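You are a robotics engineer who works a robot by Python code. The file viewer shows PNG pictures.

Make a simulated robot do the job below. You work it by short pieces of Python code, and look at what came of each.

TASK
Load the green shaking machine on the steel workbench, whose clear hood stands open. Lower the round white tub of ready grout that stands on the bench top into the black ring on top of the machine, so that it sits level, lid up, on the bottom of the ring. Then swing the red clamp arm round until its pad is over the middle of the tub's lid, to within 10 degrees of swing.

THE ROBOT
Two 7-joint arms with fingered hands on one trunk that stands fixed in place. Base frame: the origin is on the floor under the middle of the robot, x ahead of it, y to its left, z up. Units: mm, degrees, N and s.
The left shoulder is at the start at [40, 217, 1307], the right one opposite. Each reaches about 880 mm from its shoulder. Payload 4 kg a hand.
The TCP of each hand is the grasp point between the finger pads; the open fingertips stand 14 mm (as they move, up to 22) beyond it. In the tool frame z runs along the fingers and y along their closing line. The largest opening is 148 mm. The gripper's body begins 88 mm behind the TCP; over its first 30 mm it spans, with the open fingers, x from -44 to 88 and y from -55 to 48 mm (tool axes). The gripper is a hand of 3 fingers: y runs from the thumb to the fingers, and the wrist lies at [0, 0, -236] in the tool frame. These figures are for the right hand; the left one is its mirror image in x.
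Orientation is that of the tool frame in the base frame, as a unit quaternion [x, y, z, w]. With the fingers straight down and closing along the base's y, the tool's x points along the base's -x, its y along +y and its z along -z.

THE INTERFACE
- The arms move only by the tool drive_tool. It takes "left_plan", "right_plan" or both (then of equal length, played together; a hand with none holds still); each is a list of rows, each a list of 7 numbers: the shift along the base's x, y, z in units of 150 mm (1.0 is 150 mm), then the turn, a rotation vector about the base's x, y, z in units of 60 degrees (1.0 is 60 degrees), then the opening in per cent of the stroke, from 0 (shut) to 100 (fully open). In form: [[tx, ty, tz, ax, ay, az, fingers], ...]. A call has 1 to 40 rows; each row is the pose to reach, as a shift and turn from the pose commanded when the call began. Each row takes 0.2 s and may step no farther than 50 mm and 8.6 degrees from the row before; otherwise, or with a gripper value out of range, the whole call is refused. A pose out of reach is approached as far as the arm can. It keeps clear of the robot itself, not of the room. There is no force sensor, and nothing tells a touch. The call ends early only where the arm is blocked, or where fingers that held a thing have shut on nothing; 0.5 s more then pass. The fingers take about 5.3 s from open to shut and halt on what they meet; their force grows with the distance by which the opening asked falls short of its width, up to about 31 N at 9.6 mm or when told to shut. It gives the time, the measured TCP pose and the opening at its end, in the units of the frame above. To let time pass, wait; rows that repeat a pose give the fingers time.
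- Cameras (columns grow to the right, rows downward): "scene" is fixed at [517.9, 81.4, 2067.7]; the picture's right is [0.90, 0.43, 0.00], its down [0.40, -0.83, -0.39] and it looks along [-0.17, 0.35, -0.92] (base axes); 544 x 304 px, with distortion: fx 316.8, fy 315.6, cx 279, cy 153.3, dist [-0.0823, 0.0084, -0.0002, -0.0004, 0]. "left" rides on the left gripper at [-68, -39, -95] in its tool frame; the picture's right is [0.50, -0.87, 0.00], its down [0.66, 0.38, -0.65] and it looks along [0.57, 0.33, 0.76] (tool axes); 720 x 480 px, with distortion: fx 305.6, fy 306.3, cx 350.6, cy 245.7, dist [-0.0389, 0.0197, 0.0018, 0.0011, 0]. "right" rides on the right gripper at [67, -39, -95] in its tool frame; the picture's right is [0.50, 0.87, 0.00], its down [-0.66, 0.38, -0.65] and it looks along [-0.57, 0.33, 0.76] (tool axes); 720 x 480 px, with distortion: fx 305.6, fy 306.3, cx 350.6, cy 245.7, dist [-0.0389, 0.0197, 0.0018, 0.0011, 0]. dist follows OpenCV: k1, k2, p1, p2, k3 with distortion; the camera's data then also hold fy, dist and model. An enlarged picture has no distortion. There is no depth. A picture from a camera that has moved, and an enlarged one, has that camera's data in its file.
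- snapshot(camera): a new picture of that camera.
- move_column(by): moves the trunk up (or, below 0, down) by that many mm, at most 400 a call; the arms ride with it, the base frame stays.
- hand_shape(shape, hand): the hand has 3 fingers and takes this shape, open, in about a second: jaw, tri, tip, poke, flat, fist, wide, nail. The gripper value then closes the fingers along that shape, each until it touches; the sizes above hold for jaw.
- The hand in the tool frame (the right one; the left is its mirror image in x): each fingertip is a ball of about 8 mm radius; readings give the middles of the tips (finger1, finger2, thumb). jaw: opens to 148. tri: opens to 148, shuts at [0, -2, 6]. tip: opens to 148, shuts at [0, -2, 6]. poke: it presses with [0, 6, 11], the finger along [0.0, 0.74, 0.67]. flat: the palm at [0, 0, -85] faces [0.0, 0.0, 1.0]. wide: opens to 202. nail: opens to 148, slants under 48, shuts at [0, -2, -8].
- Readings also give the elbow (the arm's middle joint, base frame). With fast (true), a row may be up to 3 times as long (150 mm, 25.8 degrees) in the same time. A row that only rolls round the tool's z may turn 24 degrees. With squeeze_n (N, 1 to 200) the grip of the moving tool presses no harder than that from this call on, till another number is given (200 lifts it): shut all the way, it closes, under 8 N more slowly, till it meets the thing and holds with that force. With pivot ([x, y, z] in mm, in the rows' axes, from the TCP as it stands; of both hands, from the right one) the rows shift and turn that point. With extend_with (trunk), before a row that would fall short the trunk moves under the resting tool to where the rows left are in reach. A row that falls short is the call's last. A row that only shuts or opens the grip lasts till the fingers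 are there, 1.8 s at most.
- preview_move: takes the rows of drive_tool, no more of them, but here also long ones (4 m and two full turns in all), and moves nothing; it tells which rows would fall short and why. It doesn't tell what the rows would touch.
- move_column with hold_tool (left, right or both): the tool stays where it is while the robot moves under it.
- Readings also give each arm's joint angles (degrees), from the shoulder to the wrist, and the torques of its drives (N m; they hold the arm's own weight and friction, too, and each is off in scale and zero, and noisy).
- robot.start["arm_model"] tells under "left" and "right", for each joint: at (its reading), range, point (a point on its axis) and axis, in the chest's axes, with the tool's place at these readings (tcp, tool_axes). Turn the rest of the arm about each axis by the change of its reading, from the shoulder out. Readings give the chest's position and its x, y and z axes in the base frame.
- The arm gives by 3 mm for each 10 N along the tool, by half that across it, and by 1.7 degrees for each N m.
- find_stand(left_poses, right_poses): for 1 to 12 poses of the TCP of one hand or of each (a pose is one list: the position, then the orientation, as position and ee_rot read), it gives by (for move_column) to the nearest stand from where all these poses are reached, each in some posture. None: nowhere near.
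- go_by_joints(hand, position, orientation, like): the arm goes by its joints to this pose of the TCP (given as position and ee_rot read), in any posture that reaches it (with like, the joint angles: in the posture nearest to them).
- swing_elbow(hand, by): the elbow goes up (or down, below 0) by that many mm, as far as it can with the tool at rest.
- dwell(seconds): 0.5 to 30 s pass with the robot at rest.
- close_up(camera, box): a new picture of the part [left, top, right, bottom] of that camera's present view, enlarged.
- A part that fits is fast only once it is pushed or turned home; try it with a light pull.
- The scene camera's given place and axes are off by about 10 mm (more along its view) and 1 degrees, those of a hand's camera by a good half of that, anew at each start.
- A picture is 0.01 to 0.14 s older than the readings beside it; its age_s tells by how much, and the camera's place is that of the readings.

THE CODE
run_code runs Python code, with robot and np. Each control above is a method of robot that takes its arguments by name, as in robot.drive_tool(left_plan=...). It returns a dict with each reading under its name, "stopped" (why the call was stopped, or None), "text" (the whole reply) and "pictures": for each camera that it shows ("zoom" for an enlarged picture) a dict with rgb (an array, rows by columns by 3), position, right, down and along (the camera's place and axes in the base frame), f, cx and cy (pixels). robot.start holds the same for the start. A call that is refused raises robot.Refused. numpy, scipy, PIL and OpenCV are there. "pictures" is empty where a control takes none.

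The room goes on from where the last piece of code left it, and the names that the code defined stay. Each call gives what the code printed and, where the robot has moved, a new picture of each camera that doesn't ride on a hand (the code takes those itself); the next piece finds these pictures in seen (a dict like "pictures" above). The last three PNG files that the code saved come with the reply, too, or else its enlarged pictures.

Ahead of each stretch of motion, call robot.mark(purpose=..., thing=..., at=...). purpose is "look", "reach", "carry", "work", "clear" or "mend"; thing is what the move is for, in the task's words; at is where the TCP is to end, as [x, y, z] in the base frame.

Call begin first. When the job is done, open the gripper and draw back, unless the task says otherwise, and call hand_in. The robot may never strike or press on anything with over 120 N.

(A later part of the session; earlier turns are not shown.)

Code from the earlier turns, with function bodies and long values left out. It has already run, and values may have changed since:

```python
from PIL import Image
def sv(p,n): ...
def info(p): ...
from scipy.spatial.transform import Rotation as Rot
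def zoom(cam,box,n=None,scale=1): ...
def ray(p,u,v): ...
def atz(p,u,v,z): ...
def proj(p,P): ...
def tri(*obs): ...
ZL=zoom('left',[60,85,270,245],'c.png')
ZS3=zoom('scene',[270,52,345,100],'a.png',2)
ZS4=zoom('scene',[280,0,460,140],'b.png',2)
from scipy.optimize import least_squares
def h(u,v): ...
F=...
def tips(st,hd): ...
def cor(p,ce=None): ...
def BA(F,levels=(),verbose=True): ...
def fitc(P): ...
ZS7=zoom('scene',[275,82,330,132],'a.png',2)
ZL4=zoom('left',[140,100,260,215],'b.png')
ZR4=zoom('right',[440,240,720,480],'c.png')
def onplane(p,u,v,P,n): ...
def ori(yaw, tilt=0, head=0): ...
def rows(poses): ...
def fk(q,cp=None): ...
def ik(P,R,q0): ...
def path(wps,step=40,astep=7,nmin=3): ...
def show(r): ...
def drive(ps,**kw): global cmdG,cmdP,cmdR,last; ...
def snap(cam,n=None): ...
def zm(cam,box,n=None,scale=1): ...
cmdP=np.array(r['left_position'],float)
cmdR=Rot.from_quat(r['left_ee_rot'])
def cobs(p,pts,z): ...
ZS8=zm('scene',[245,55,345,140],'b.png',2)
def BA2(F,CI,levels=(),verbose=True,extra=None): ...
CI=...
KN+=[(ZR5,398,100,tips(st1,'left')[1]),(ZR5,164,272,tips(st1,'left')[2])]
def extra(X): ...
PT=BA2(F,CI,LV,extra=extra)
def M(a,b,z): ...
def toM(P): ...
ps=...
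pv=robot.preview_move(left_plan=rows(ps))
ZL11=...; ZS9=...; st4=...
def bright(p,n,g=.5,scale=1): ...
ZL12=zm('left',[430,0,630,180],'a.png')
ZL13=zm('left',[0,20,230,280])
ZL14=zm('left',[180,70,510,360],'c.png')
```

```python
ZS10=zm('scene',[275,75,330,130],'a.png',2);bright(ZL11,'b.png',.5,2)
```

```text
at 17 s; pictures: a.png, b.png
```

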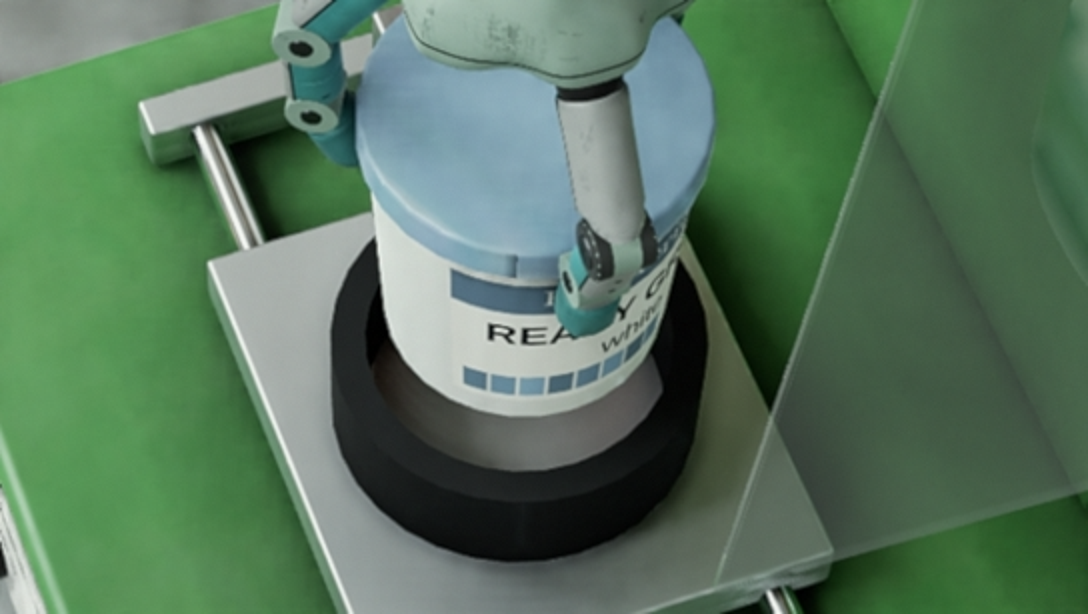

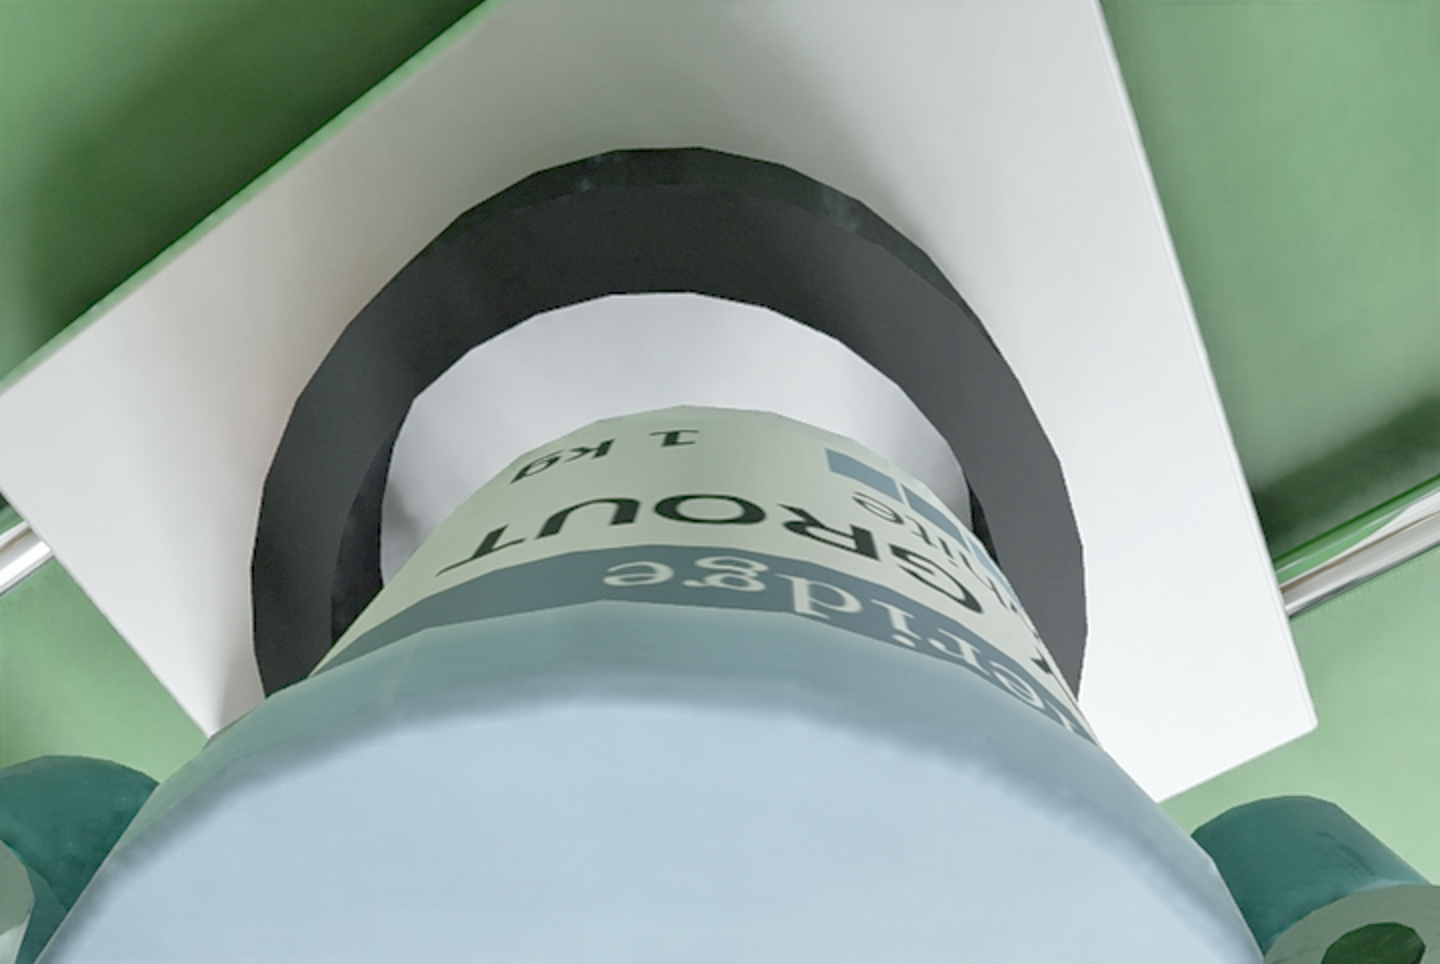

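```python
H=lambda L:[h(*q) for q in L]
CI['ringin']['obs'].append((ZL11,H([(331,600),(345,520),(412,401),(470,350),(540,314),(612,294),(692,292),(768,308),(840,341),(898,385),(944,440),(990,530)])))
CI['ringout']['obs'].append((ZL11,H([(255,650),(251,575),(265,485),(297,400),(350,326),(660,184),(780,197),(1025,385),(1061,463),(1082,548),(1087,635)])))
F['barA'].append((ZL12,462,270));F['barB'].append((ZL12,410,295));F['plA'].append((ZL12,215,403))
F['plD']=[(ZS7,*h(646,60)),(ZL13,383,131)]
F['plB']=[(ZS10,*h(208,261)),(ZL4,528,413)]
F['bar2C']=[(ZL13,295,198),(ZS3,*h(507,304))]
LV=[('barA','barB','barC','barD','bar2B','bar2C'),('bolt1','bolt2'),('plA','plC','plB','plD'),('post+','post-')]
lid14=[(117,262),(120,303),(135,344),(167,384),(213,419),(278,444),(352,455),(428,449),(495,424),(541,392),(569,352),(580,310),(576,270)]
CI['lid2']={'x':[304,652,1225,52],'obs':[(ZL14,lid14),(ZS10,H([(357,100),(372,55),(400,18),(690,38),(714,95),(705,155),(380,178),(440,232),(520,254)]))]}
CI['foot2']={'x':[304,652,1127,44],'obs':[(ZL11,H([(540,446),(610,418),(688,405),(770,412),(850,438)])),(ZS10,H([(405,358),(440,393),(485,412),(525,417),(570,411),(615,388),(645,357)]))]}
def extra2(X): return np.r_[extra(X),(X['lid2'][3]-X['lid'][3])/.2,(X['foot2'][3]-X['foot'][3])/.2,(X['lid2'][2]-X['foot2'][2]-X['lid'][2]+X['foot'][2])/.5]
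KN.append((ZS10,*h(586,305),tips(st4,'left')[2]))
PT=BA2(F,CI,LV,extra=extra2)
```

```text
scene [ 0.93  6.12 -8.03  0.91 -1.28  0.2 ] [3.22 2.73 3.12 0.16 0.19 0.13]
left [  1.74   0.09 -10.54   0.09   0.29  -0.42] [1.66 2.06 2.3  0.18 0.17 0.17]
right [-3.72  5.64  5.93 -0.13 -0.13 -0.2 ] [2.48 2.69 3.04 0.24 0.24 0.16]
bolt1 [354.4 392.2 913.6] [1.5 1.8 3.3] [[1.2, -0.4], [0.2, -1.1], [-0.5, -0.6], [0.1, -0.7]]
bolt2 [594.2 631.6 913.5] [2.1 2.7 3.4] [[-0.5, 0.4], [0.5, 0.7], [-0.2, 0.0]]
barA [ 366.4  480.1 1047.2] [1.4 1.6 2.8] [[0.2, -0.2], [-0.3, 0.8], [0.9, 0.5], [0.0, -0.2]]
barB [ 355.9  490.6 1047.3] [1.4 1.6 2.8] [[0.8, -0.0], [0.4, -0.5], [0.3, -0.5], [-0.2, -0.1]]
barC [ 477.8  591.5 1047.1] [1.6 1.8 2.8] [[-0.7, 0.6], [-0.2, 0.9], [-0.1, 0.2]]
barD [ 468.1  602.  1047.1] [1.6 1.8 2.8] [[-0.0, 0.0], [0.3, 0.4], [0.1, -0.1]]
plA [ 310.8  534.8 1055.1] [1.4 1.5 2.8] [[0.3, 0.2], [-0.1, 1.2], [0.3, -0.2]]
plC [ 422.7  647.3 1055.3] [1.6 1.9 2.9] [[-0.1, -1.8], [-0.1, -0.0], [-0.6, -0.6]]
post+ [ 228.2  705.7 1164.3] [2.2 4.2 5.4] [[1.1, -0.5], [0.7, -0.1]]
post- [ 239.6  692.5 1164.2] [2.2 4.4 5.4] [[0.0, 2.1], [-0.3, 1.0]]
hoodtip [ 422.1  495.1 1286.8] [1.3 2.3 4.2] [[0.0, -0.0], [0.0, -0.0]]
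bar2B [ 130.6  716.  1047.2] [1.7 2.2 2.8] [[-0.1, 0.5], [-0.2, 0.3]]
corner [547.8  59.  902.6] [1.5 1.7 3. ] [[-0.1, 0.2], [-0.5, 0.6], [0.1, -0.0], [0.3, -0.0], [-0.1, 0.1]]
plD [ 296.4  773.2 1055.2] [1.7 1.9 2.9] [[-1.7, -0.7], [0.1, -0.5]]
plB [ 184.9  661.6 1055.2] [1.6 1.9 2.9] [[-0.4, 0.7], [-0.3, 0.2]]
bar2C [ 252.3  818.2 1047.2] [1.8 2.1 2.8] [[-0.1, 0.2], [0.3, 0.3]]
lid [ 479.3  202.7 1003.1   52. ] [1.3 1.4 2.7 0.3] [(-0.09, 0.45), (0.35, 0.48), (-0.1, 0.25), (-0.03, 0.99)]
ringin [ 304.1  654.7 1096.8   50.3] [1.4 1.6 2.8 0.3] [(-0.4, 0.53), (0.13, 0.48), (0.1, 0.08)]
ringout [ 304.1  654.7 1096.8   61.7] [1.4 1.6 2.8 0.3] [(-0.38, 0.43), (0.15, 0.59), (0.12, 0.18)]
foot [479.4 202.7 904.5  43.7] [1.3 1.5 3.3 0.5] [(-0.11, 0.2), (0.04, 0.47), (0.12, 0.18)]
lid2 [ 305.8  650.5 1227.3   52. ] [1.4 1.6 2.7 0.3] [(-0.05, 0.66), (-0.34, 0.54)]
foot2 [ 306.3  649.3 1128.7   43.7] [1.5 1.8 3.3 0.6] [(-0.03, 0.04), (0.03, 0.15)]
[[-0.2, -1.1], [2.6, -1.2], [-1.1, 0.3], [-0.8, 3.5], [-2.9, 1.5], [1.7, 0.2], [-0.2, -0.9]]
at 17 s; pictures: none, as the robot has not moved
```

```python
print('floor',[round(np.linalg.norm(atz(cor(ZS7),*h(*q),1055.2)[:2]-PT['ringin'][:2]),1) for q in [(520,217),(440,232),(600,240),(372,292),(665,312)]])
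C=PT['ringin'][:3].copy();C[2]=0
ex=PT['plC']-PT['plA']+PT['plD']-PT['plB'];ex[2]=0;ex/=np.linalg.norm(ex);ey=np.cross([0,0,1],ex);print(ex)
top=cmdP+[-2,5,0]
robot.mark(purpose='carry',thing='round white tub of ready grout',at=list(top+[0,0,-75]))
drive(path([(top+[0,0,-18],ori(45),0),(top+[0,0,-52],ori(45),0)],step=13))
ZL15=zm('left',[200,0,500,200]);bright(ZL15,'b.png',.6);ZS11=zm('scene',[275,75,330,130],'a.png',2)
```

```text
floor [np.float64(51.3), np.float64(50.5), np.float64(51.1), np.float64(48.9), np.float64(50.3)]
[0.7061112  0.70810096 0.        ]
{'stopped': None, 'time_s': 18.7, 'left_position': [302.9, 654.3, 1155.0], 'left_ee_rot': [-0.383, 0.924, 0.0, -0.002], 'left_grip_width': 89.2, 'left_shape': 'jaw', 'left_fingertips': [[-49.1, 31.8, 5.8], [43.2, 26.4, 6.1], [0.4, -51.0, 5.8]], 'left_joint angles': [10.7, 111.4, -2.3, 76.4, -118.1, 129.6, -105.7], 'left_joint torques': [7.18, 21.1, 9.66, -2.41, 0.0, -0.07, 0.09], 'left_elbow': [43.2, 554.6, 1321.7], "left joints allow a turn about the tool's z of": [70.0, -300.0], 'chest position': [4.1, 4.7, 1184.6]}
at 19 s; pictures: scene, b.png, a.png
```

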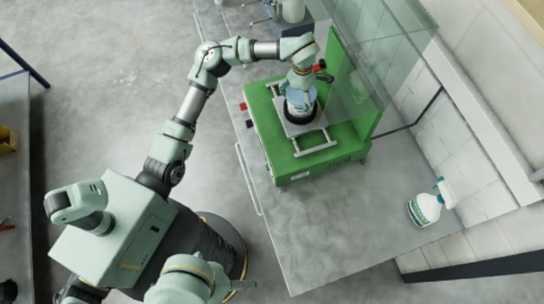

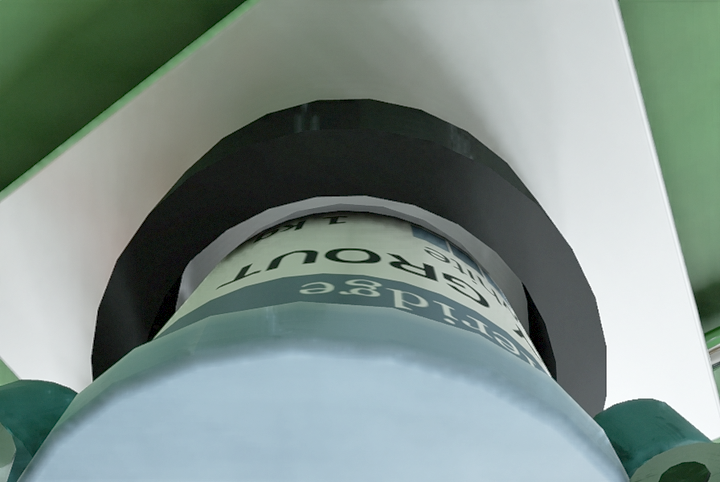

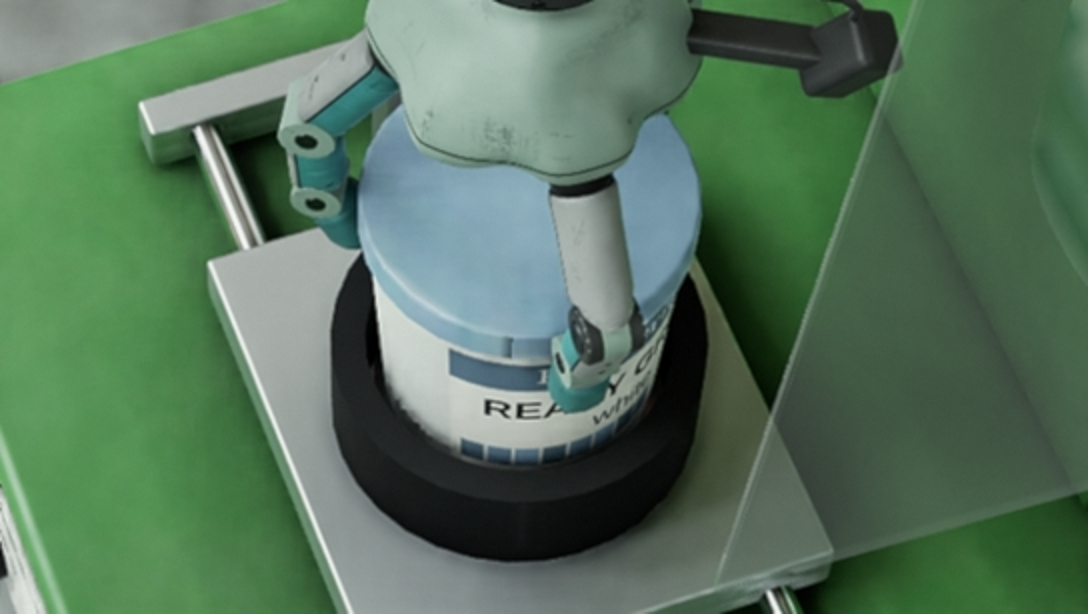

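```python
drive(path([(np.array([cmdP[0]-.4,cmdP[1],1129.5]),ori(45),0)],step=9))
ZL16=zm('left',[180,30,510,360]);bright(ZL16,'b.png',.7);ZS12=zm('scene',[275,75,330,130],'a.png',2)
```

```text
{'stopped': None, 'time_s': 20.3, 'left_position': [303.9, 652.2, 1136.5], 'left_ee_rot': [-0.381, 0.925, 0.006, 0.001], 'left_grip_width': 88.7, 'left_shape': 'jaw', 'left_fingertips': [[-49.6, 30.6, 6.3], [43.2, 27.5, 6.2], [0.4, -51.0, 5.8]], 'left_joint angles': [13.7, 107.8, -3.1, 79.1, -122.9, 130.6, -104.4], 'left_joint torques': [2.83, 15.84, 5.09, -1.77, -0.03, 0.25, 0.13], 'left_elbow': [44.7, 563.0, 1298.2], "left joints allow a turn about the tool's z of": [70.0, -300.0], 'chest position': [4.2, 3.0, 1184.7]}
at 20 s; pictures: scene, b.png, a.png
```

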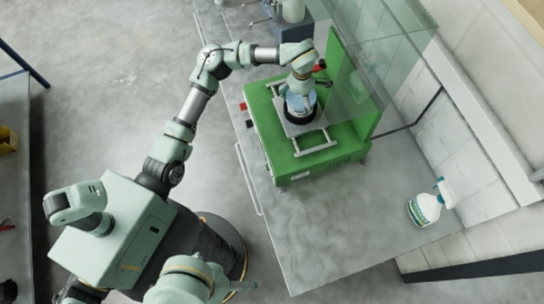

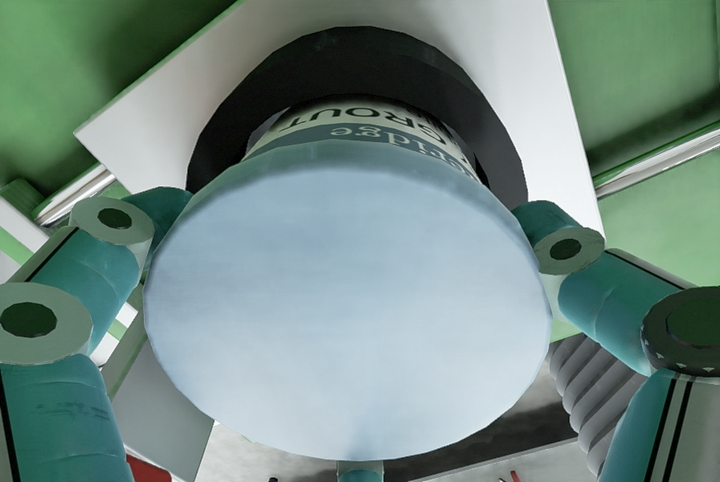

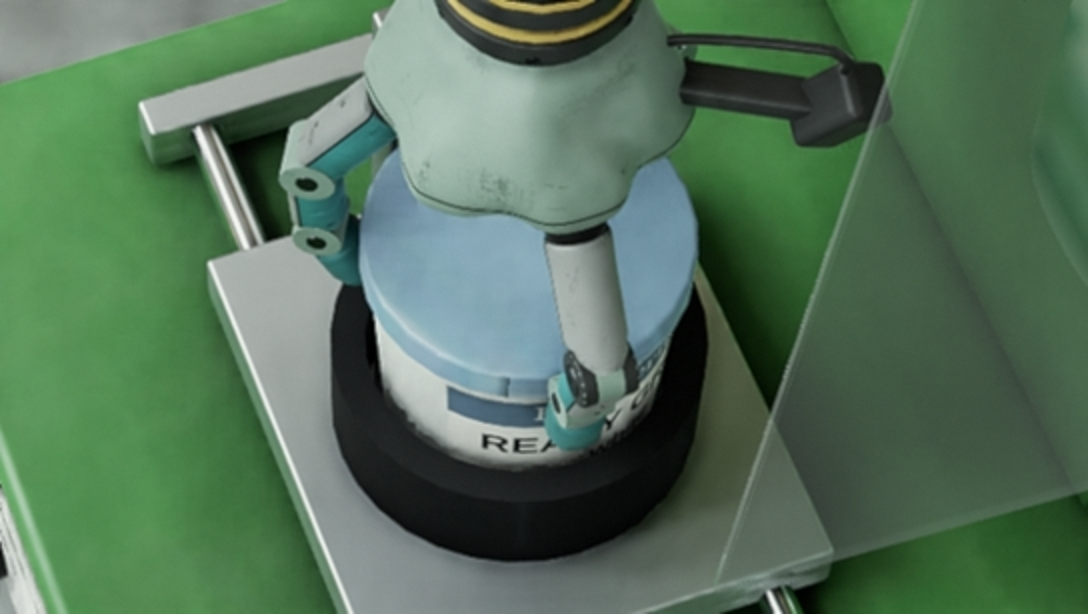

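```python
st5=last
CI['kbase']={'x':[326,788,1185,10],'obs':[(ZL13,[(10,93),(45,100),(85,122),(115,150),(131,175),(130,198)]),(ZS3,H([(690,192),(705,205),(726,210),(748,204),(763,187)]))]}
CI['ktop']={'x':[326,788,1215,10],'obs':[(ZL13,[(0,218),(27,238),(46,263),(52,285),(45,303),(20,317)]),(ZS3,H([(680,122),(722,83),(763,120),(722,159),(692,95),(752,95)]))]}
CI['pad']={'x':[305,766,1162,13],'obs':[(ZL13,[(200,168),(230,174),(255,188),(272,208),(277,230)]),(ZS3,H([(620,266),(635,273),(650,273),(667,264),(676,250)]))]}
def extra3(X): return np.r_[extra2(X),(X['kbase'][[0,1,3]]-X['ktop'][[0,1,3]])/.4]
PT=BA2(F,CI,LV,extra=extra3,verbose=False)
for k in ('kbase','ktop','pad','post+','post-','ringin','plA','plD','hoodtip'): print(k,PT[k].round(1),toM(PT[k][:3]))
za=PT['kbase'][2]
print([toM(atz(cor(ZS3),*h(*q),za)) for q in [(318,265),(340,336),(785,193),(765,128)]])
print([toM(atz(cor(ZL13),*q,za)) for q in [(95,246),(245,350),(20,45),(180,185),(300,295)]])
for z in (1165,1175,1185,1195):print([toM(atz(cor(ZS3),*h(*q),z)) for q in [(287,311),(306,355)]])
print('post foot',toM(atz(cor(ZL4),396,386,1055)),toM(atz(cor(ZS7),*h(356,150),1055)))
print('wall',toM(tri((cor(ZS4),*h(563,496)),(cor(ZR4),463,237))[0]))
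for q in [(313,561),(430,212),(835,124),(590,487)]: print(toM(onplane(ZS4,*h(*q),PT['hoodtip'],ey)))
```

```text
kbase [ 330.7  760.8 1213.3   12.5] [  93.9   56.  1213.3]
ktop [ 330.   760.6 1234.5   12.5] [  93.3   56.3 1234.5]
pad [ 311.6  759.2 1176.8    9.9] [  79.3   68.4 1176.8]
post+ [ 228.1  705.8 1164.2] [ -17.5   89.8 1164.2]
post- [ 239.5  692.6 1164.1] [ -18.8   72.4 1164.1]
ringin [ 303.9  654.7 1096.7   50.3] [  -0.1    0.1 1096.7]
plA [ 310.7  534.7 1055.2] [ -80.4  -89.5 1055.2]
plD [ 296.3  773.  1055.3] [  78.3   89.  1055.3]
hoodtip [ 422.   495.3 1286.6] [ -29.6 -196.1 1286.6]
[array([ -18.1,   65.6, 1213.3]), array([ -20.6,   41.8, 1213.3]), array([ 107.9,   44.3, 1213.3]), array([ 111.3,   66.4, 1213.3])]
[array([  84.9,   63.7, 1213.3]), array([  57.7,   61.2, 1213.3]), array([ 106.2,   39.9, 1213.3]), array([  83.4,   39.6, 1213.3]), array([  60.2,   40.2, 1213.3])]
[array([ -18.3,   89.1, 1165. ]), array([ -18.5,   73.1, 1165. ])]
[array([ -21. ,   81.9, 1175. ]), array([ -21.1,   66.1, 1175. ])]
[array([ -23.6,   74.7, 1185. ]), array([ -23.7,   59. , 1185. ])]
[array([ -26.2,   67.5, 1195. ]), array([ -26.4,   52. , 1195. ])]
post foot [ -18.4   90.4 1055. ] [ -18.8   88.1 1055. ]
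wall [ 176.4 -188.2 1241.4]
[ -27.8 -196.1 1287.1]
[  -1.9 -196.1 1604.5]
[ 219.3 -196.1 1581.1]
[ 187.  -196.1 1261.5]
at 20 s; pictures: none, as the robot has not moved
```

```python
for p,q in [(ZS3,(722,121)),(ZS8,(736,45)),(ZS9,(675,102))]: print(toM(atz(cor(p),*h(*q),1215)))
ZS13=zm('scene',[270,52,345,100],'a.png',2)
L4=snap('left','l4.png')
ZL17=zm('left',[0,150,300,480]);bright(ZL17,'b.png',.7)
print(toM(cor(ZL13)['position']),toM(cor(ZL17)['position']),toM(cor(ZS3)['position']),toM(cor(ZL)['position']))
```

```text
[ 100.6   71.4 1215. ]
[ 101.5   72.5 1215. ]
[ 101.    72.2 1215. ]
[  68.7  -49.  1309.4] [  69.7  -46.5 1237.3] [-256.5 -564.9 2072.6] [-206.4 -279.2 1572.5]
at 20 s; pictures: a.png, l4.png, b.png
```

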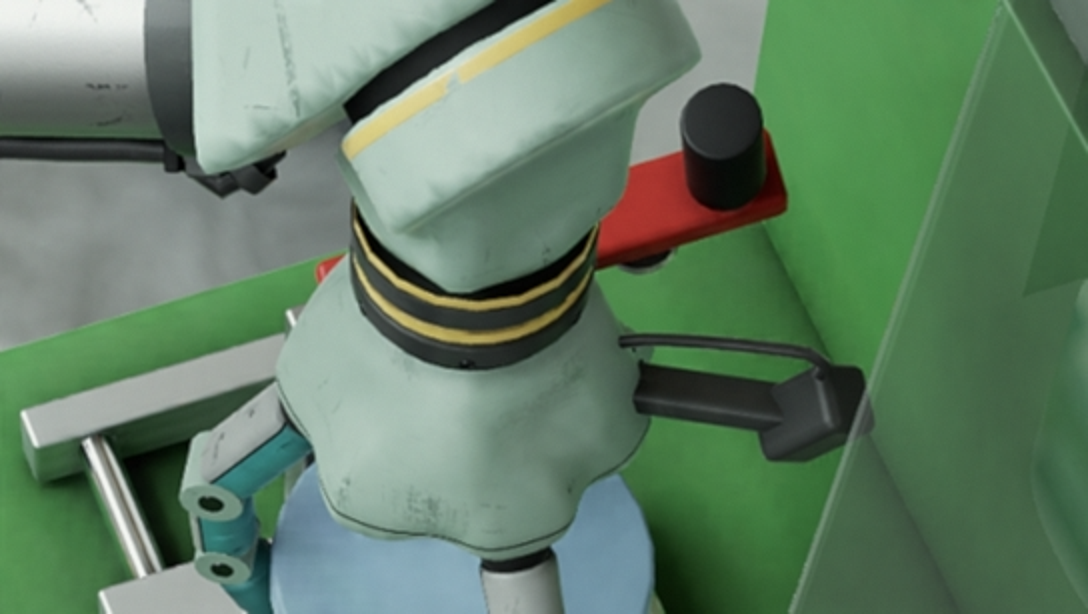

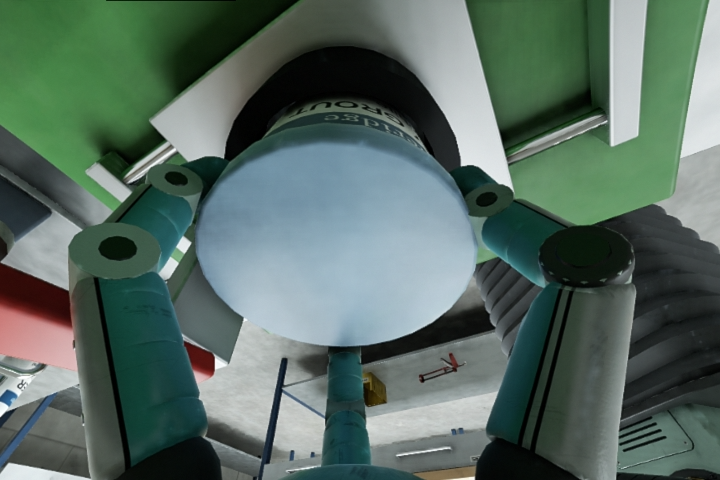

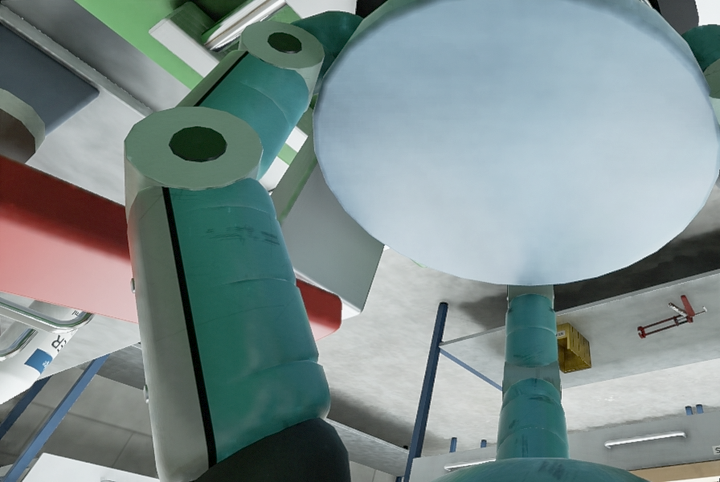

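```python
print('post-',toM(tri(*[(cor(p),u,v) for p,u,v in F['post-']+[(ZL17,362,313)]])[0]),tri(*[(cor(p),u,v) for p,u,v in F['post-']+[(ZL17,362,313)]])[1])
t=tri((cor(ZS3),*h(340,336)),(cor(ZL),391,401),(cor(ZL17),338,329));print('rear corner',toM(t[0]),t[1])
for z in (1165,1170,1175,1180,1185,1190,1195):
    print(z,'far top',[toM(atz(cor(p),*q,z))[1] for p,q in [(ZL17,(0,290)),(ZL17,(137,322)),(ZL13,(95,246)),(ZL13,(245,350)),(ZS3,h(322,262)),(ZS3,h(680,152))]],'near bottom',[toM(atz(cor(p),*q,z))[1] for p,q in [(ZL17,(0,155)),(ZL17,(125,207)),(ZL13,(60,50)),(ZL13,(310,268)),(ZS3,h(348,347)),(ZS3,h(785,212))]])
for z in (1180,1185,1190,1195): print(z,[fitc([toM(atz(cor(p),*q,z)) for q in pts]) for p,pts in CI['kbase']['obs']])
for z in (1205,1210,1215,1220,1225): print(z,[fitc([toM(atz(cor(p),*q,z)) for q in pts]) for p,pts in CI['ktop']['obs']])
for z in (1157,1162,1167): print(z,[fitc([toM(atz(cor(p),*q,z)) for q in pts]) for p,pts in CI['pad']['obs']+[(ZL17,[(0,89),(20,98),(35,109),(45,128),(44,138)])]])
```

```text
post- [ -19.1   71.4 1166.1] [0.9, 1.1, 0.3]
rear corner [  -9.7   67.2 1176.8] [0.9, 0.8, 0.1]
1165 far top [np.float64(164.8), np.float64(147.2), np.float64(120.3), np.float64(116.7), np.float64(101.6), np.float64(102.4)] near bottom [np.float64(94.8), np.float64(88.1), np.float64(78.1), np.float64(75.2), np.float64(71.6), np.float64(72.4)]
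1170 far top [np.float64(150.2), np.float64(133.8), np.float64(114.5), np.float64(110.9), np.float64(97.9), np.float64(98.7)] near bottom [np.float64(85.0), np.float64(78.8), np.float64(73.7), np.float64(70.9), np.float64(68.1), np.float64(68.9)]
1175 far top [np.float64(135.6), np.float64(120.4), np.float64(108.6), np.float64(105.2), np.float64(94.3), np.float64(95.1)] near bottom [np.float64(75.2), np.float64(69.5), np.float64(69.3), np.float64(66.6), np.float64(64.6), np.float64(65.4)]
1180 far top [np.float64(121.0), np.float64(107.0), np.float64(102.7), np.float64(99.5), np.float64(90.6), np.float64(91.4)] near bottom [np.float64(65.5), np.float64(60.2), np.float64(64.9), np.float64(62.3), np.float64(61.1), np.float64(61.9)]
1185 far top [np.float64(106.4), np.float64(93.6), np.float64(96.9), np.float64(93.7), np.float64(86.9), np.float64(87.7)] near bottom [np.float64(55.7), np.float64(50.9), np.float64(60.5), np.float64(58.0), np.float64(57.6), np.float64(58.4)]
1190 far top [np.float64(91.8), np.float64(80.2), np.float64(91.0), np.float64(88.0), np.float64(83.3), np.float64(84.0)] near bottom [np.float64(45.9), np.float64(41.6), np.float64(56.1), np.float64(53.7), np.float64(54.1), np.float64(54.8)]
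1195 far top [np.float64(77.2), np.float64(66.8), np.float64(85.1), np.float64(82.3), np.float64(79.6), np.float64(80.4)] near bottom [np.float64(36.2), np.float64(32.3), np.float64(51.7), np.float64(49.4), np.float64(50.6), np.float64(51.3)]
1180 [(array([104.2,  87. ]), np.float64(12.7), 0.29), (array([108.2,  78.6]), np.float64(11.0), 0.06)]
1185 [(array([102.9,  81.8]), np.float64(12.2), 0.29), (array([106.2,  75. ]), np.float64(10.9), 0.07)]
1190 [(array([101.5,  76.4]), np.float64(11.6), 0.26), (array([104.1,  71.3]), np.float64(10.8), 0.06)]
1195 [(array([100.1,  71.3]), np.float64(11.3), 0.25), (array([102.1,  67.8]), np.float64(10.8), 0.06)]
1205 [(array([99.1, 97.4]), np.float64(14.8), 0.4), (array([104.8,  78.9]), np.float64(12.2), 0.73)]
1210 [(array([97.6, 90.4]), np.float64(14.1), 0.37), (array([102.8,  75.1]), np.float64(12.1), 0.71)]
1215 [(array([96.2, 83.4]), np.float64(13.4), 0.38), (array([100.7,  71.4]), np.float64(12.1), 0.7)]
1220 [(array([94.7, 76.4]), np.float64(12.7), 0.37), (array([98.6, 67.8]), np.float64(12.0), 0.71)]
1225 [(array([93.3, 69.3]), np.float64(12.0), 0.33), (array([96.5, 64. ]), np.float64(11.9), 0.69)]
1157 [(array([80.9, 86.4]), np.float64(11.5), 0.23), (array([86.4, 81.1]), np.float64(9.6), 0.11), (array([78.3, 93.6]), np.float64(8.3), 0.25)]
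1162 [(array([80.4, 82. ]), np.float64(11.1), 0.21), (array([84.5, 77.6]), np.float64(9.6), 0.15), (array([77.8, 85. ]), np.float64(7.9), 0.22)]
1167 [(array([80. , 77.4]), np.float64(10.7), 0.19), (array([82.7, 74. ]), np.float64(9.5), 0.16), (array([77.1, 76.1]), np.float64(7.2), 0.23)]
at 20 s; pictures: none, as the robot has not moved
```

```python
robot.mark(purpose='clear',thing='round white tub of ready grout',at=[304,654,1225])
P=cmdP.copy()
ps=[(P+[0,0,4],ori(45),0),(P+[0,0,4],ori(45),86)]
drive(ps)
if last['left_grip_width']>120:
    drive(path([(np.array([303.5,654,1225]),ori(45),86)],step=32))
    st6=last;L5=snap('left','l5.png');ZS14=zm('scene',[255,45,355,135],'a.png',2);ZL18=zm('left',[0,0,280,290]);bright(ZL18,'b.png',.7)
```

```text
{'stopped': None, 'time_s': 21.9, 'left_position': [301.5, 653.2, 1133.1], 'left_ee_rot': [-0.383, 0.924, 0.001, 0.001], 'left_grip_width': 127.4, 'left_shape': 'jaw', 'left_fingertips': [[-61.5, 35.8, 6.0], [61.9, 35.6, 5.8], [-0.1, -72.1, 5.5]], 'left_joint angles': [14.3, 107.5, -3.6, 78.9, -122.7, 130.6, -104.5], 'left_joint torques': [4.07, 17.19, 6.84, -1.62, 0.04, -0.04, 0.05], 'left_elbow': [43.6, 565.8, 1298.8], "left joints allow a turn about the tool's z of": [70.0, -300.0], 'chest position': [4.6, 2.8, 1184.7]}
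{'stopped': None, 'time_s': 23.9, 'left_position': [302.5, 652.9, 1224.8], 'left_ee_rot': [-0.383, 0.924, 0.001, 0.001], 'left_grip_width': 127.5, 'left_shape': 'jaw', 'left_fingertips': [[-61.5, 35.8, 6.0], [61.9, 35.6, 5.8], [-0.1, -72.1, 5.5]], 'left_joint angles': [2.5, 120.7, 1.8, 65.5, -113.1, 134.3, -115.8], 'left_joint torques': [5.43, 16.14, 5.57, -2.62, -0.02, -0.1, -0.02], 'left_elbow': [61.4, 532.7, 1373.8], "left joints allow a turn about the tool's z of": [60.0, -300.0], 'chest position': [4.7, 2.5, 1184.7]}
at 24 s; pictures: scene, l5.png, a.png, b.png
```

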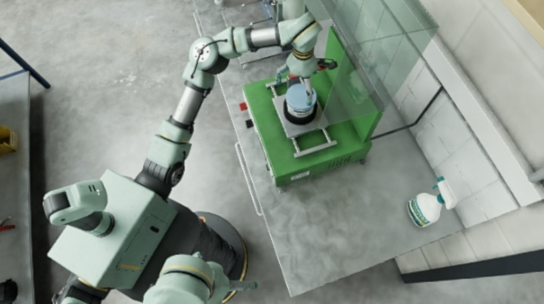

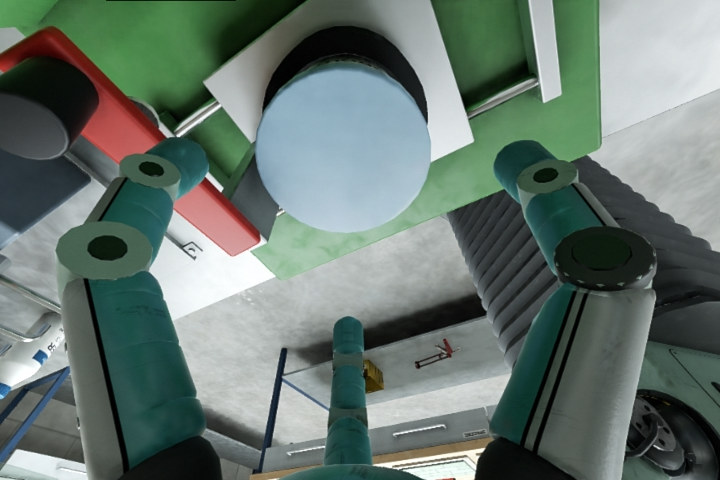

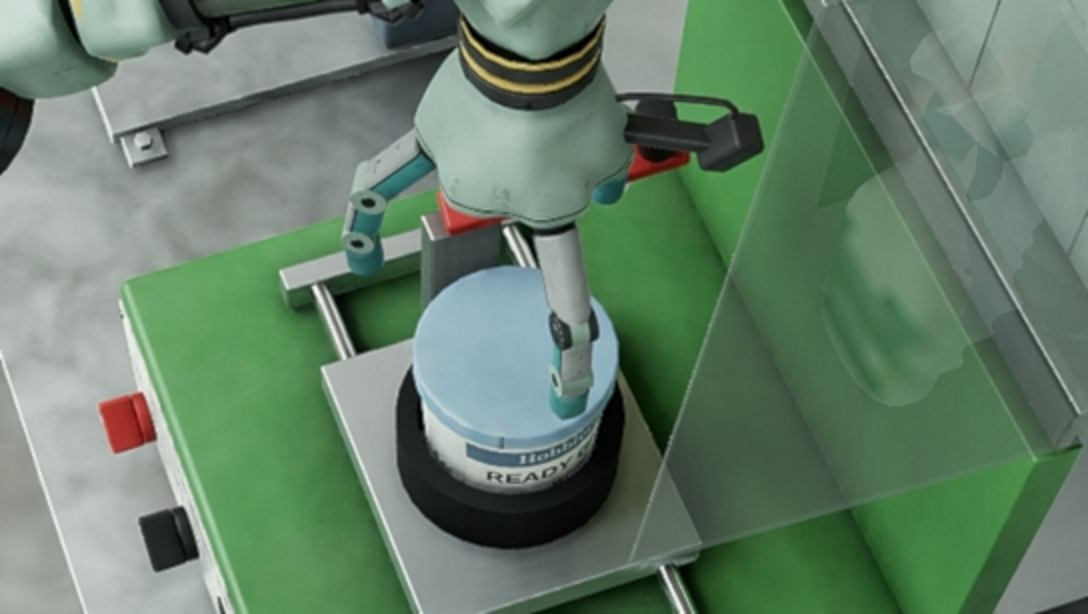

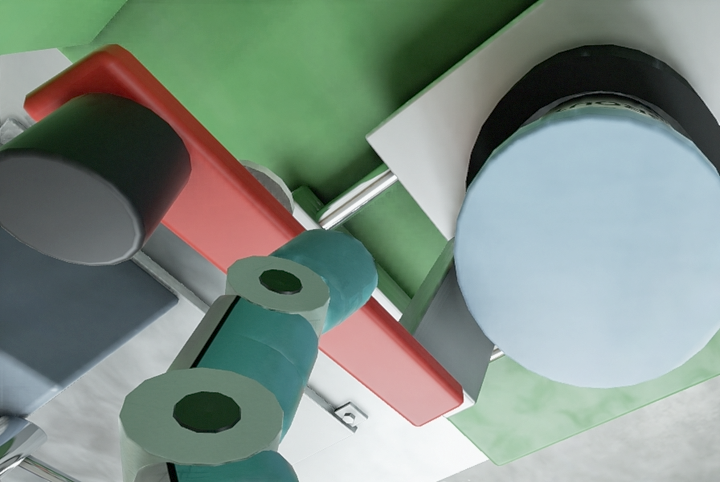

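```python
for a,b in [((460,402),(340,336)),((417,426),(318,265)),((103,57),(785,193)),((24,104),(765,128))]:
    t=tri((cor(ZL18),*a),(cor(ZS3),*h(*b)));print(toM(t[0]),t[1])
RM=np.c_[ex,ey,[0,0,1]]
ktop18=[(20,150),(70,161),(117,192),(142,235),(130,258),(95,265),(50,254),(10,230)]
kb18=[(75,97),(105,93),(140,104),(170,126),(188,152),(190,175)]
def armres(x):
    O=M(*x[:3]);Ra=RM@Rot.from_euler('ZYX',x[3:6],degrees=True).as_matrix();Lk,Hk,rk,w,l0,l1=x[6:];r=[]
    def loc(p,q,z): return (onplane(p,*q,O+Ra[:,2]*z,Ra[:,2])-O)@Ra
    for p,pts in CI['kbase']['obs']+[(ZL18,kb18)]: r+=[np.hypot(*(loc(p,q,0)[:2]-[Lk,0]))-rk for q in pts]
    for p,pts in CI['ktop']['obs']+[(ZL18,ktop18)]: r+=[np.hypot(*(loc(p,q,Hk)[:2]-[Lk,0]))-rk for q in pts]
    for p,q in [(ZL17,(0,290)),(ZL17,(137,322)),(ZL13,(95,246)),(ZL13,(245,350)),(ZS3,h(322,262)),(ZS3,h(680,152)),(ZL18,(162,224)),(ZL18,(320,349)),(ZL18,(410,421))]: r.append((loc(p,q,0)[1]-w)*(.5 if p is ZL17 else 1))
    for p,q,e in [(ZL18,(460,402),(l0,-w+1)),(ZL18,(417,426),(l0,w)),(ZL18,(103,57),(l1,-w+1)),(ZL18,(24,104),(l1,w)),(ZS3,h(340,336),(l0,-w+1)),(ZS3,h(318,265),(l0,w)),(ZS3,h(785,193),(l1,-w+1)),(ZS3,h(765,128),(l1,w)),(ZL17,(338,329),(l0,-w+1)),(ZL,(391,401),(l0,-w+1)),(ZL,(390,438),(l0,w))]: r+=list((loc(p,q,0)[:2]-e)*.6)
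    r.append(x[0]*3);return np.array(r)
s=least_squares(armres,[0,80,1178,-5,-9,0,102,30,11,12,-10,120],loss='soft_l1');print(s.x.round(1),np.abs(s.fun).mean().round(2),np.sqrt(np.diag(np.linalg.inv(s.jac.T@s.jac))).round(1))
x=s.x;O=M(*x[:3]);Ra=RM@Rot.from_euler('ZYX',x[3:6],degrees=True).as_matrix()
KB=O+Ra@[x[6],0,0];KT=O+Ra@[x[6],0,x[7]];print(toM(KB),toM(KT),KB,KT)
rv=(Rot.from_euler('ZYX',x[3:6],degrees=True)*Rot.from_euler('z',-90,degrees=True).inv()).as_rotvec();print('axis',rv/np.linalg.norm(rv),np.degrees(np.linalg.norm(rv)))
ZL19=zm('left',[230,20,460,250],'a.png')
```

```text
[ -10.4   68.8 1177.5] [1.4, 1.4]
[  -9.3   89.1 1182.4] [0.7, 0.7]
[ 107.6   43.7 1215. ] [0.5, 0.5]
[ 110.5   64.4 1216.4] [0.5, 0.5]
[   0.    77.5 1181.3   -7.4  -12.1   17.3  102.5   39.2   10.3   10.8
  -10.1  116.5] 0.63 [0.3 1.  0.8 0.8 0.7 1.8 0.6 2.4 0.2 0.5 0.8 1. ]
[  99.4   64.5 1202.7] [  90.2   53.9 1239.3] [ 328.61060012  770.70532593 1202.67044575] [ 329.54143078  756.68602707 1239.30437689]
axis [ 0.03017595 -0.26406351  0.96403313] 86.4896268057079
at 24 s; pictures: a.png
```

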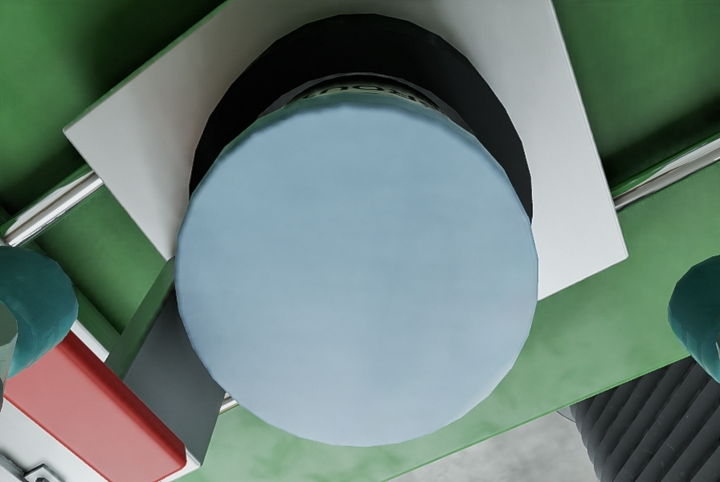

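```python
lid19=[(175,262),(179,308),(196,355),(226,394),(266,424),(311,441),(361,447),(411,440),(458,418),(497,387),(523,347),(537,303),(538,258),(528,212)]
lid14S=H([(413,345),(425,305),(460,276),(510,266),(619,355),(608,315),(440,413),(500,437)])
for z in (1150,1155,1160): print(z,fitc([toM(atz(cor(ZL19),*q,z)) for q in lid19]),fitc([toM(atz(cor(ZS14),*q,z)) for q in lid14S]))
def par(y):
    n=np.array([0,-np.sin(np.radians(y[2])),np.cos(np.radians(y[2]))])
    e=(Rot.from_rotvec(n*np.radians(y[3]))*Rot.from_euler('z',-90,degrees=True)).as_euler('ZYX',degrees=True)
    return np.r_[y[10],y[0],y[1],e,y[4:10]]
s2=least_squares(lambda y:armres(par(y)),[78,1180,15,85,102,35,11,11,-10,117,0],loss='soft_l1');print(s2.x.round(1),np.abs(s2.fun).mean().round(2))
y=s2.x;O=M(0,y[0],y[1]);nh=RM@[0,-np.sin(np.radians(y[2])),np.cos(np.radians(y[2]))];th0=y[3];Lk=y[4];Hk=y[5]
YE=22
def kpose(th,up,g):
    Rh=Rot.from_rotvec(nh*np.radians(th));return (O+Rh.apply(-ey*Lk+[0,0,up]),Rh*ori(YE),g)
pre=kpose(th0,Hk+32,42);print(toM(pre[0]),toM(kpose(th0,Hk,0)[0]))
mid=(M(15,8,1258),Rot.from_rotvec((pre[1]*cmdR.inv()).as_rotvec()*.4)*cmdR,66)
ps=path([mid,pre],step=30,astep=7)
print(len(ps),robot.preview_move(left_plan=rows(ps+[kpose(th0,25,42)]+[kpose(t,25,0) for t in np.linspace(th0,0,10)]))['text'])
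KB=kpose(th0,0,0)[0];KT=kpose(th0,Hk+5,0)[0]
for P,R,g in ps:
    rr=8+.74*g;T=P+R.apply([[-.866*rr,.5*rr,6],[.866*rr,.5*rr,6],[0,-rr,6]])
    print(toM(P),[round(min(np.linalg.norm(t-(KB+(KT-KB)*u)) for u in np.linspace(0,1,10))) for t in T],toM(P+R.apply([-75,-43,-103])))
```

```text
1150 (array([-3.1,  2.3]), np.float64(55.2), 0.26) (array([1.4, 4.1]), np.float64(53.4), 0.65)
1155 (array([-1.1,  1. ]), np.float64(53.6), 0.24) (array([0.1, 1. ]), np.float64(53.1), 0.62)
1160 (array([ 1. , -0.3]), np.float64(52.1), 0.25) (array([-1.3, -2.1]), np.float64(52.8), 0.63)
[  77.5 1181.1   14.4   85.3  102.9   36.3   10.4   11.1  -10.1  116.5
    0. ] 0.68
[  82.4   48.1 1268.3] [  90.3   55.2 1238.2]
12 every row is in reach
left fingertips at the last pose, as now bent (base frame): [[365.0, 693.0, 1200.0], [250.0, 646.0, 1199.0], [348.0, 570.0, 1199.0]]
[  -0.5   -0.  1228.6] [39, 154, 153] [  74.7  -40.7 1332.4]
[   1.1    0.7 1235.7] [37, 152, 146] [  76.5  -35.3 1341.1]
[   4.7    2.5 1245.4] [38, 148, 134] [  79.8  -26.4 1353.2]
[   9.5    5.1 1253.2] [40, 142, 122] [  83.5  -16.8 1363.4]
[  15.    8. 1258.] [43, 135, 110] [  87.    -7.  1370.6]
[  21.8   11.8 1260.8] [45, 126, 98] [  91.     3.4 1375.8]
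[  30.6   16.9 1263.3] [45, 114, 84] [  96.3   14.7 1380.6]
[  41.3   23.2 1265.4] [44, 100, 70] [ 102.8   26.9 1384.9]
[  53.6   30.6 1267. ] [43, 83, 56] [ 110.2   39.6 1388.6]
[  67.3   39.  1268. ] [42, 65, 47] [ 118.5   52.8 1391.6]
[  77.2   45.  1268.3] [43, 51, 44] [ 124.5   61.6 1393.1]
[  82.4   48.1 1268.3] [44, 44, 44] [ 127.5   66.  1393.7]
at 24 s; pictures: scene
```

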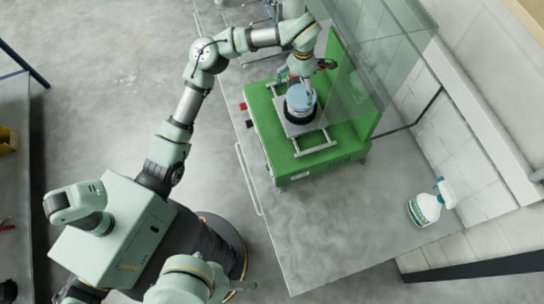

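```python
robot.mark(purpose='reach',thing='knob of the red clamp arm',at=list(kpose(th0,26,0)[0].round(0)))
drive(ps);st7=last
L6=snap('left','l6.png');ZL20=zm('left',[230,60,520,330]);bright(ZL20,'b.png',.7);ZS15=zm('scene',[270,30,350,110],'a.png',2)
```

```text
{'stopped': None, 'time_s': 26.9, 'left_position': [324.8, 747.6, 1266.4], 'left_ee_rot': [0.783, -0.598, -0.096, -0.139], 'left_grip_width': 62.7, 'left_shape': 'jaw', 'left_fingertips': [[-33.7, 19.5, 6.0], [32.9, 18.9, 5.9], [0.4, -38.9, 5.4]], 'left_joint angles': [-11.2, 122.3, 16.1, 49.4, -127.8, 125.8, -62.0], 'left_joint torques': [6.82, 16.51, 5.19, -1.61, -0.3, -0.34, 0.1], 'left_elbow': [106.2, 521.1, 1378.1], "left joints allow a turn about the tool's z of": [110.0, -250.0], 'chest position': [3.0, 2.6, 1185.0]}
at 27 s; pictures: scene, l6.png, b.png, a.png
```

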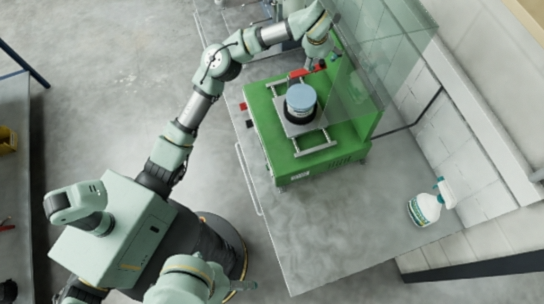

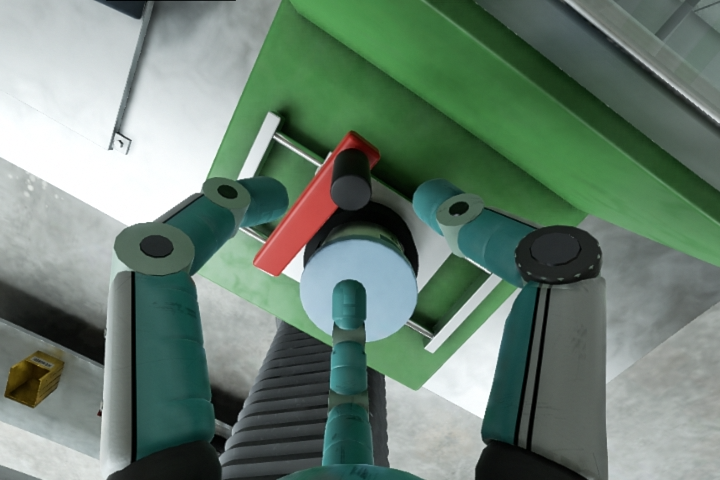

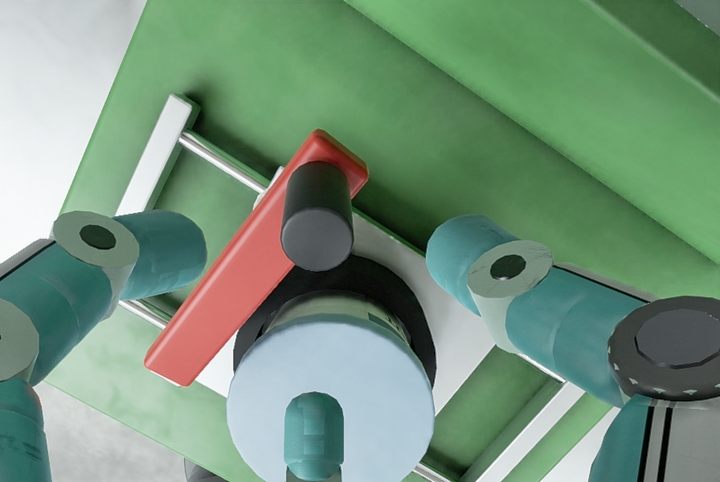

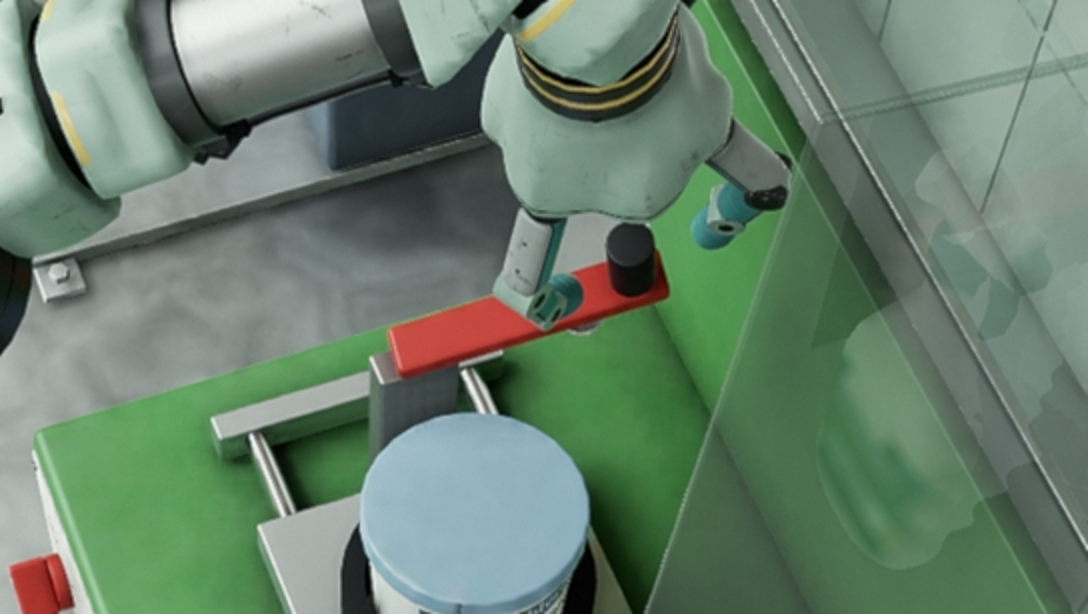

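```python
kt20=[(280,238),(291,216),(317,208),(343,217),(353,241),(343,263),(317,271),(291,261)]
kb20=[(292,172),(305,163),(319,160),(335,165),(346,176)]
cn20=[(186,386),(144,365),(368,174),(317,133)]
for a,b,c in zip([(460,402),(417,426),(103,57),(24,104)],[(340,336),(318,265),(785,193),(765,128)],cn20):
    t=tri((cor(ZL18),*a),(cor(ZS3),*h(*b)),(cor(ZL20),*c));print(toM(t[0]),t[1])
t=tri((cor(ZL18),65,208),(cor(ZS3),*h(722,121)),(cor(ZL20),317,240));print('ktop',toM(t[0]),t[1])
def armres2(x):
    O=M(*x[:3]);Ra=RM@Rot.from_euler('ZYX',x[3:6],degrees=True).as_matrix();Lk,Hk,rk,w,l0,l1=x[6:]
    def loc(p,q,z): return (onplane(p,*q,O+Ra[:,2]*z,Ra[:,2])-O)@Ra
    r=[np.hypot(*(loc(ZL20,q,0)[:2]-[Lk,0]))-rk for q in kb20]+[np.hypot(*(loc(ZL20,q,Hk)[:2]-[Lk,0]))-rk for q in kt20]
    for q,e in zip(cn20,[(l0,-w),(l0,w),(l1,-w),(l1,w)]): r+=list((loc(ZL20,q,0)[:2]-e)*.6)
    return np.r_[armres(x),r]
s=least_squares(armres2,s.x,loss='soft_l1');print(s.x.round(1),np.abs(s.fun).mean().round(2))
s2=least_squares(lambda y:armres2(par(y)),s2.x,loss='soft_l1');print(s2.x.round(1),np.abs(s2.fun).mean().round(2))
y=s2.x;O=M(0,y[0],y[1]);nh=RM@[0,-np.sin(np.radians(y[2])),np.cos(np.radians(y[2]))];th0=y[3];Lk=y[4];Hk=y[5]
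print(toM(kpose(th0,0,0)[0]),toM(kpose(th0,Hk,0)[0]),toM(cmdP),toM(st7['left_position']))
print(proj(cor(ZL20),PT['barB']),proj(cor(ZL20),PT['bar2C']))
```

```text
[ -10.    68.7 1176.9] [1.9, 1.1, 1.3]
[  -8.7   89.2 1181.5] [1.6, 0.6, 1.8]
[ 112.6   51.8 1203.7] [1.5, 0.6, 1.7]
[ 115.    72.5 1206.5] [1.5, 1.1, 1.3]
ktop [  92.1   56.  1236.9] [1.1, 0.8, 1.0]
[  -0.    77.5 1181.1   -7.8  -12.4   14.3  103.2   35.8   10.6   11.1
   -9.5  117.2] 0.78
[  77.5 1181.1   13.9   85.4  103.2   35.7   10.6   11.1   -9.5  117.2
    0. ] 0.78
[  99.8   63.8 1203.3] [  91.2   56.2 1237.1] [  82.4   48.1 1268.3] [  80.4   50.9 1266.4]
[[444.14438837 516.41384898]] [[188.40134035 109.02928761]]
at 27 s; pictures: none, as the robot has not moved
```

```python
off=RM@np.array([1.2,-1.2,1.0])
g=kpose(th0,26,24);g=(g[0]+off,g[1],g[2])
ps=path([g],step=18);ps+=[(g[0],g[1],0)]
drive(ps,squeeze_n=14);st8=last
print(toM(st8['left_position']),toM(tips(st8,'left').mean(0)),toM(kpose(th0,20,0)[0]))
ZL21=zm('left',[200,100,520,400]);bright(ZL21,'b.png',.7);ZS16=zm('scene',[270,30,350,110],'a.png',2)
```

```text
{'stopped': None, 'time_s': 30.3, 'left_position': [330.1, 761.0, 1227.0], 'left_ee_rot': [0.786, -0.596, -0.091, -0.135], 'left_grip_width': 20.8, 'left_shape': 'jaw', 'left_fingertips': [[-17.2, 10.6, 3.7], [11.0, 6.6, 4.9], [-0.2, -16.1, 4.4]], 'left_joint angles': [-11.6, 117.9, 16.2, 51.9, -127.8, 121.8, -57.8], 'left_joint torques': [7.82, 18.16, 5.27, -2.37, -1.04, -0.74, 0.09], 'left_elbow': [104.2, 538.6, 1353.6], "left joints allow a turn about the tool's z of": [120.0, -240.0], 'chest position': [5.2, 4.1, 1184.3]}
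[  93.6   56.6 1227. ] [  95.3   59.5 1223.5] [  95.    59.5 1222.2]
at 30 s; pictures: scene, b.png, a.png
```

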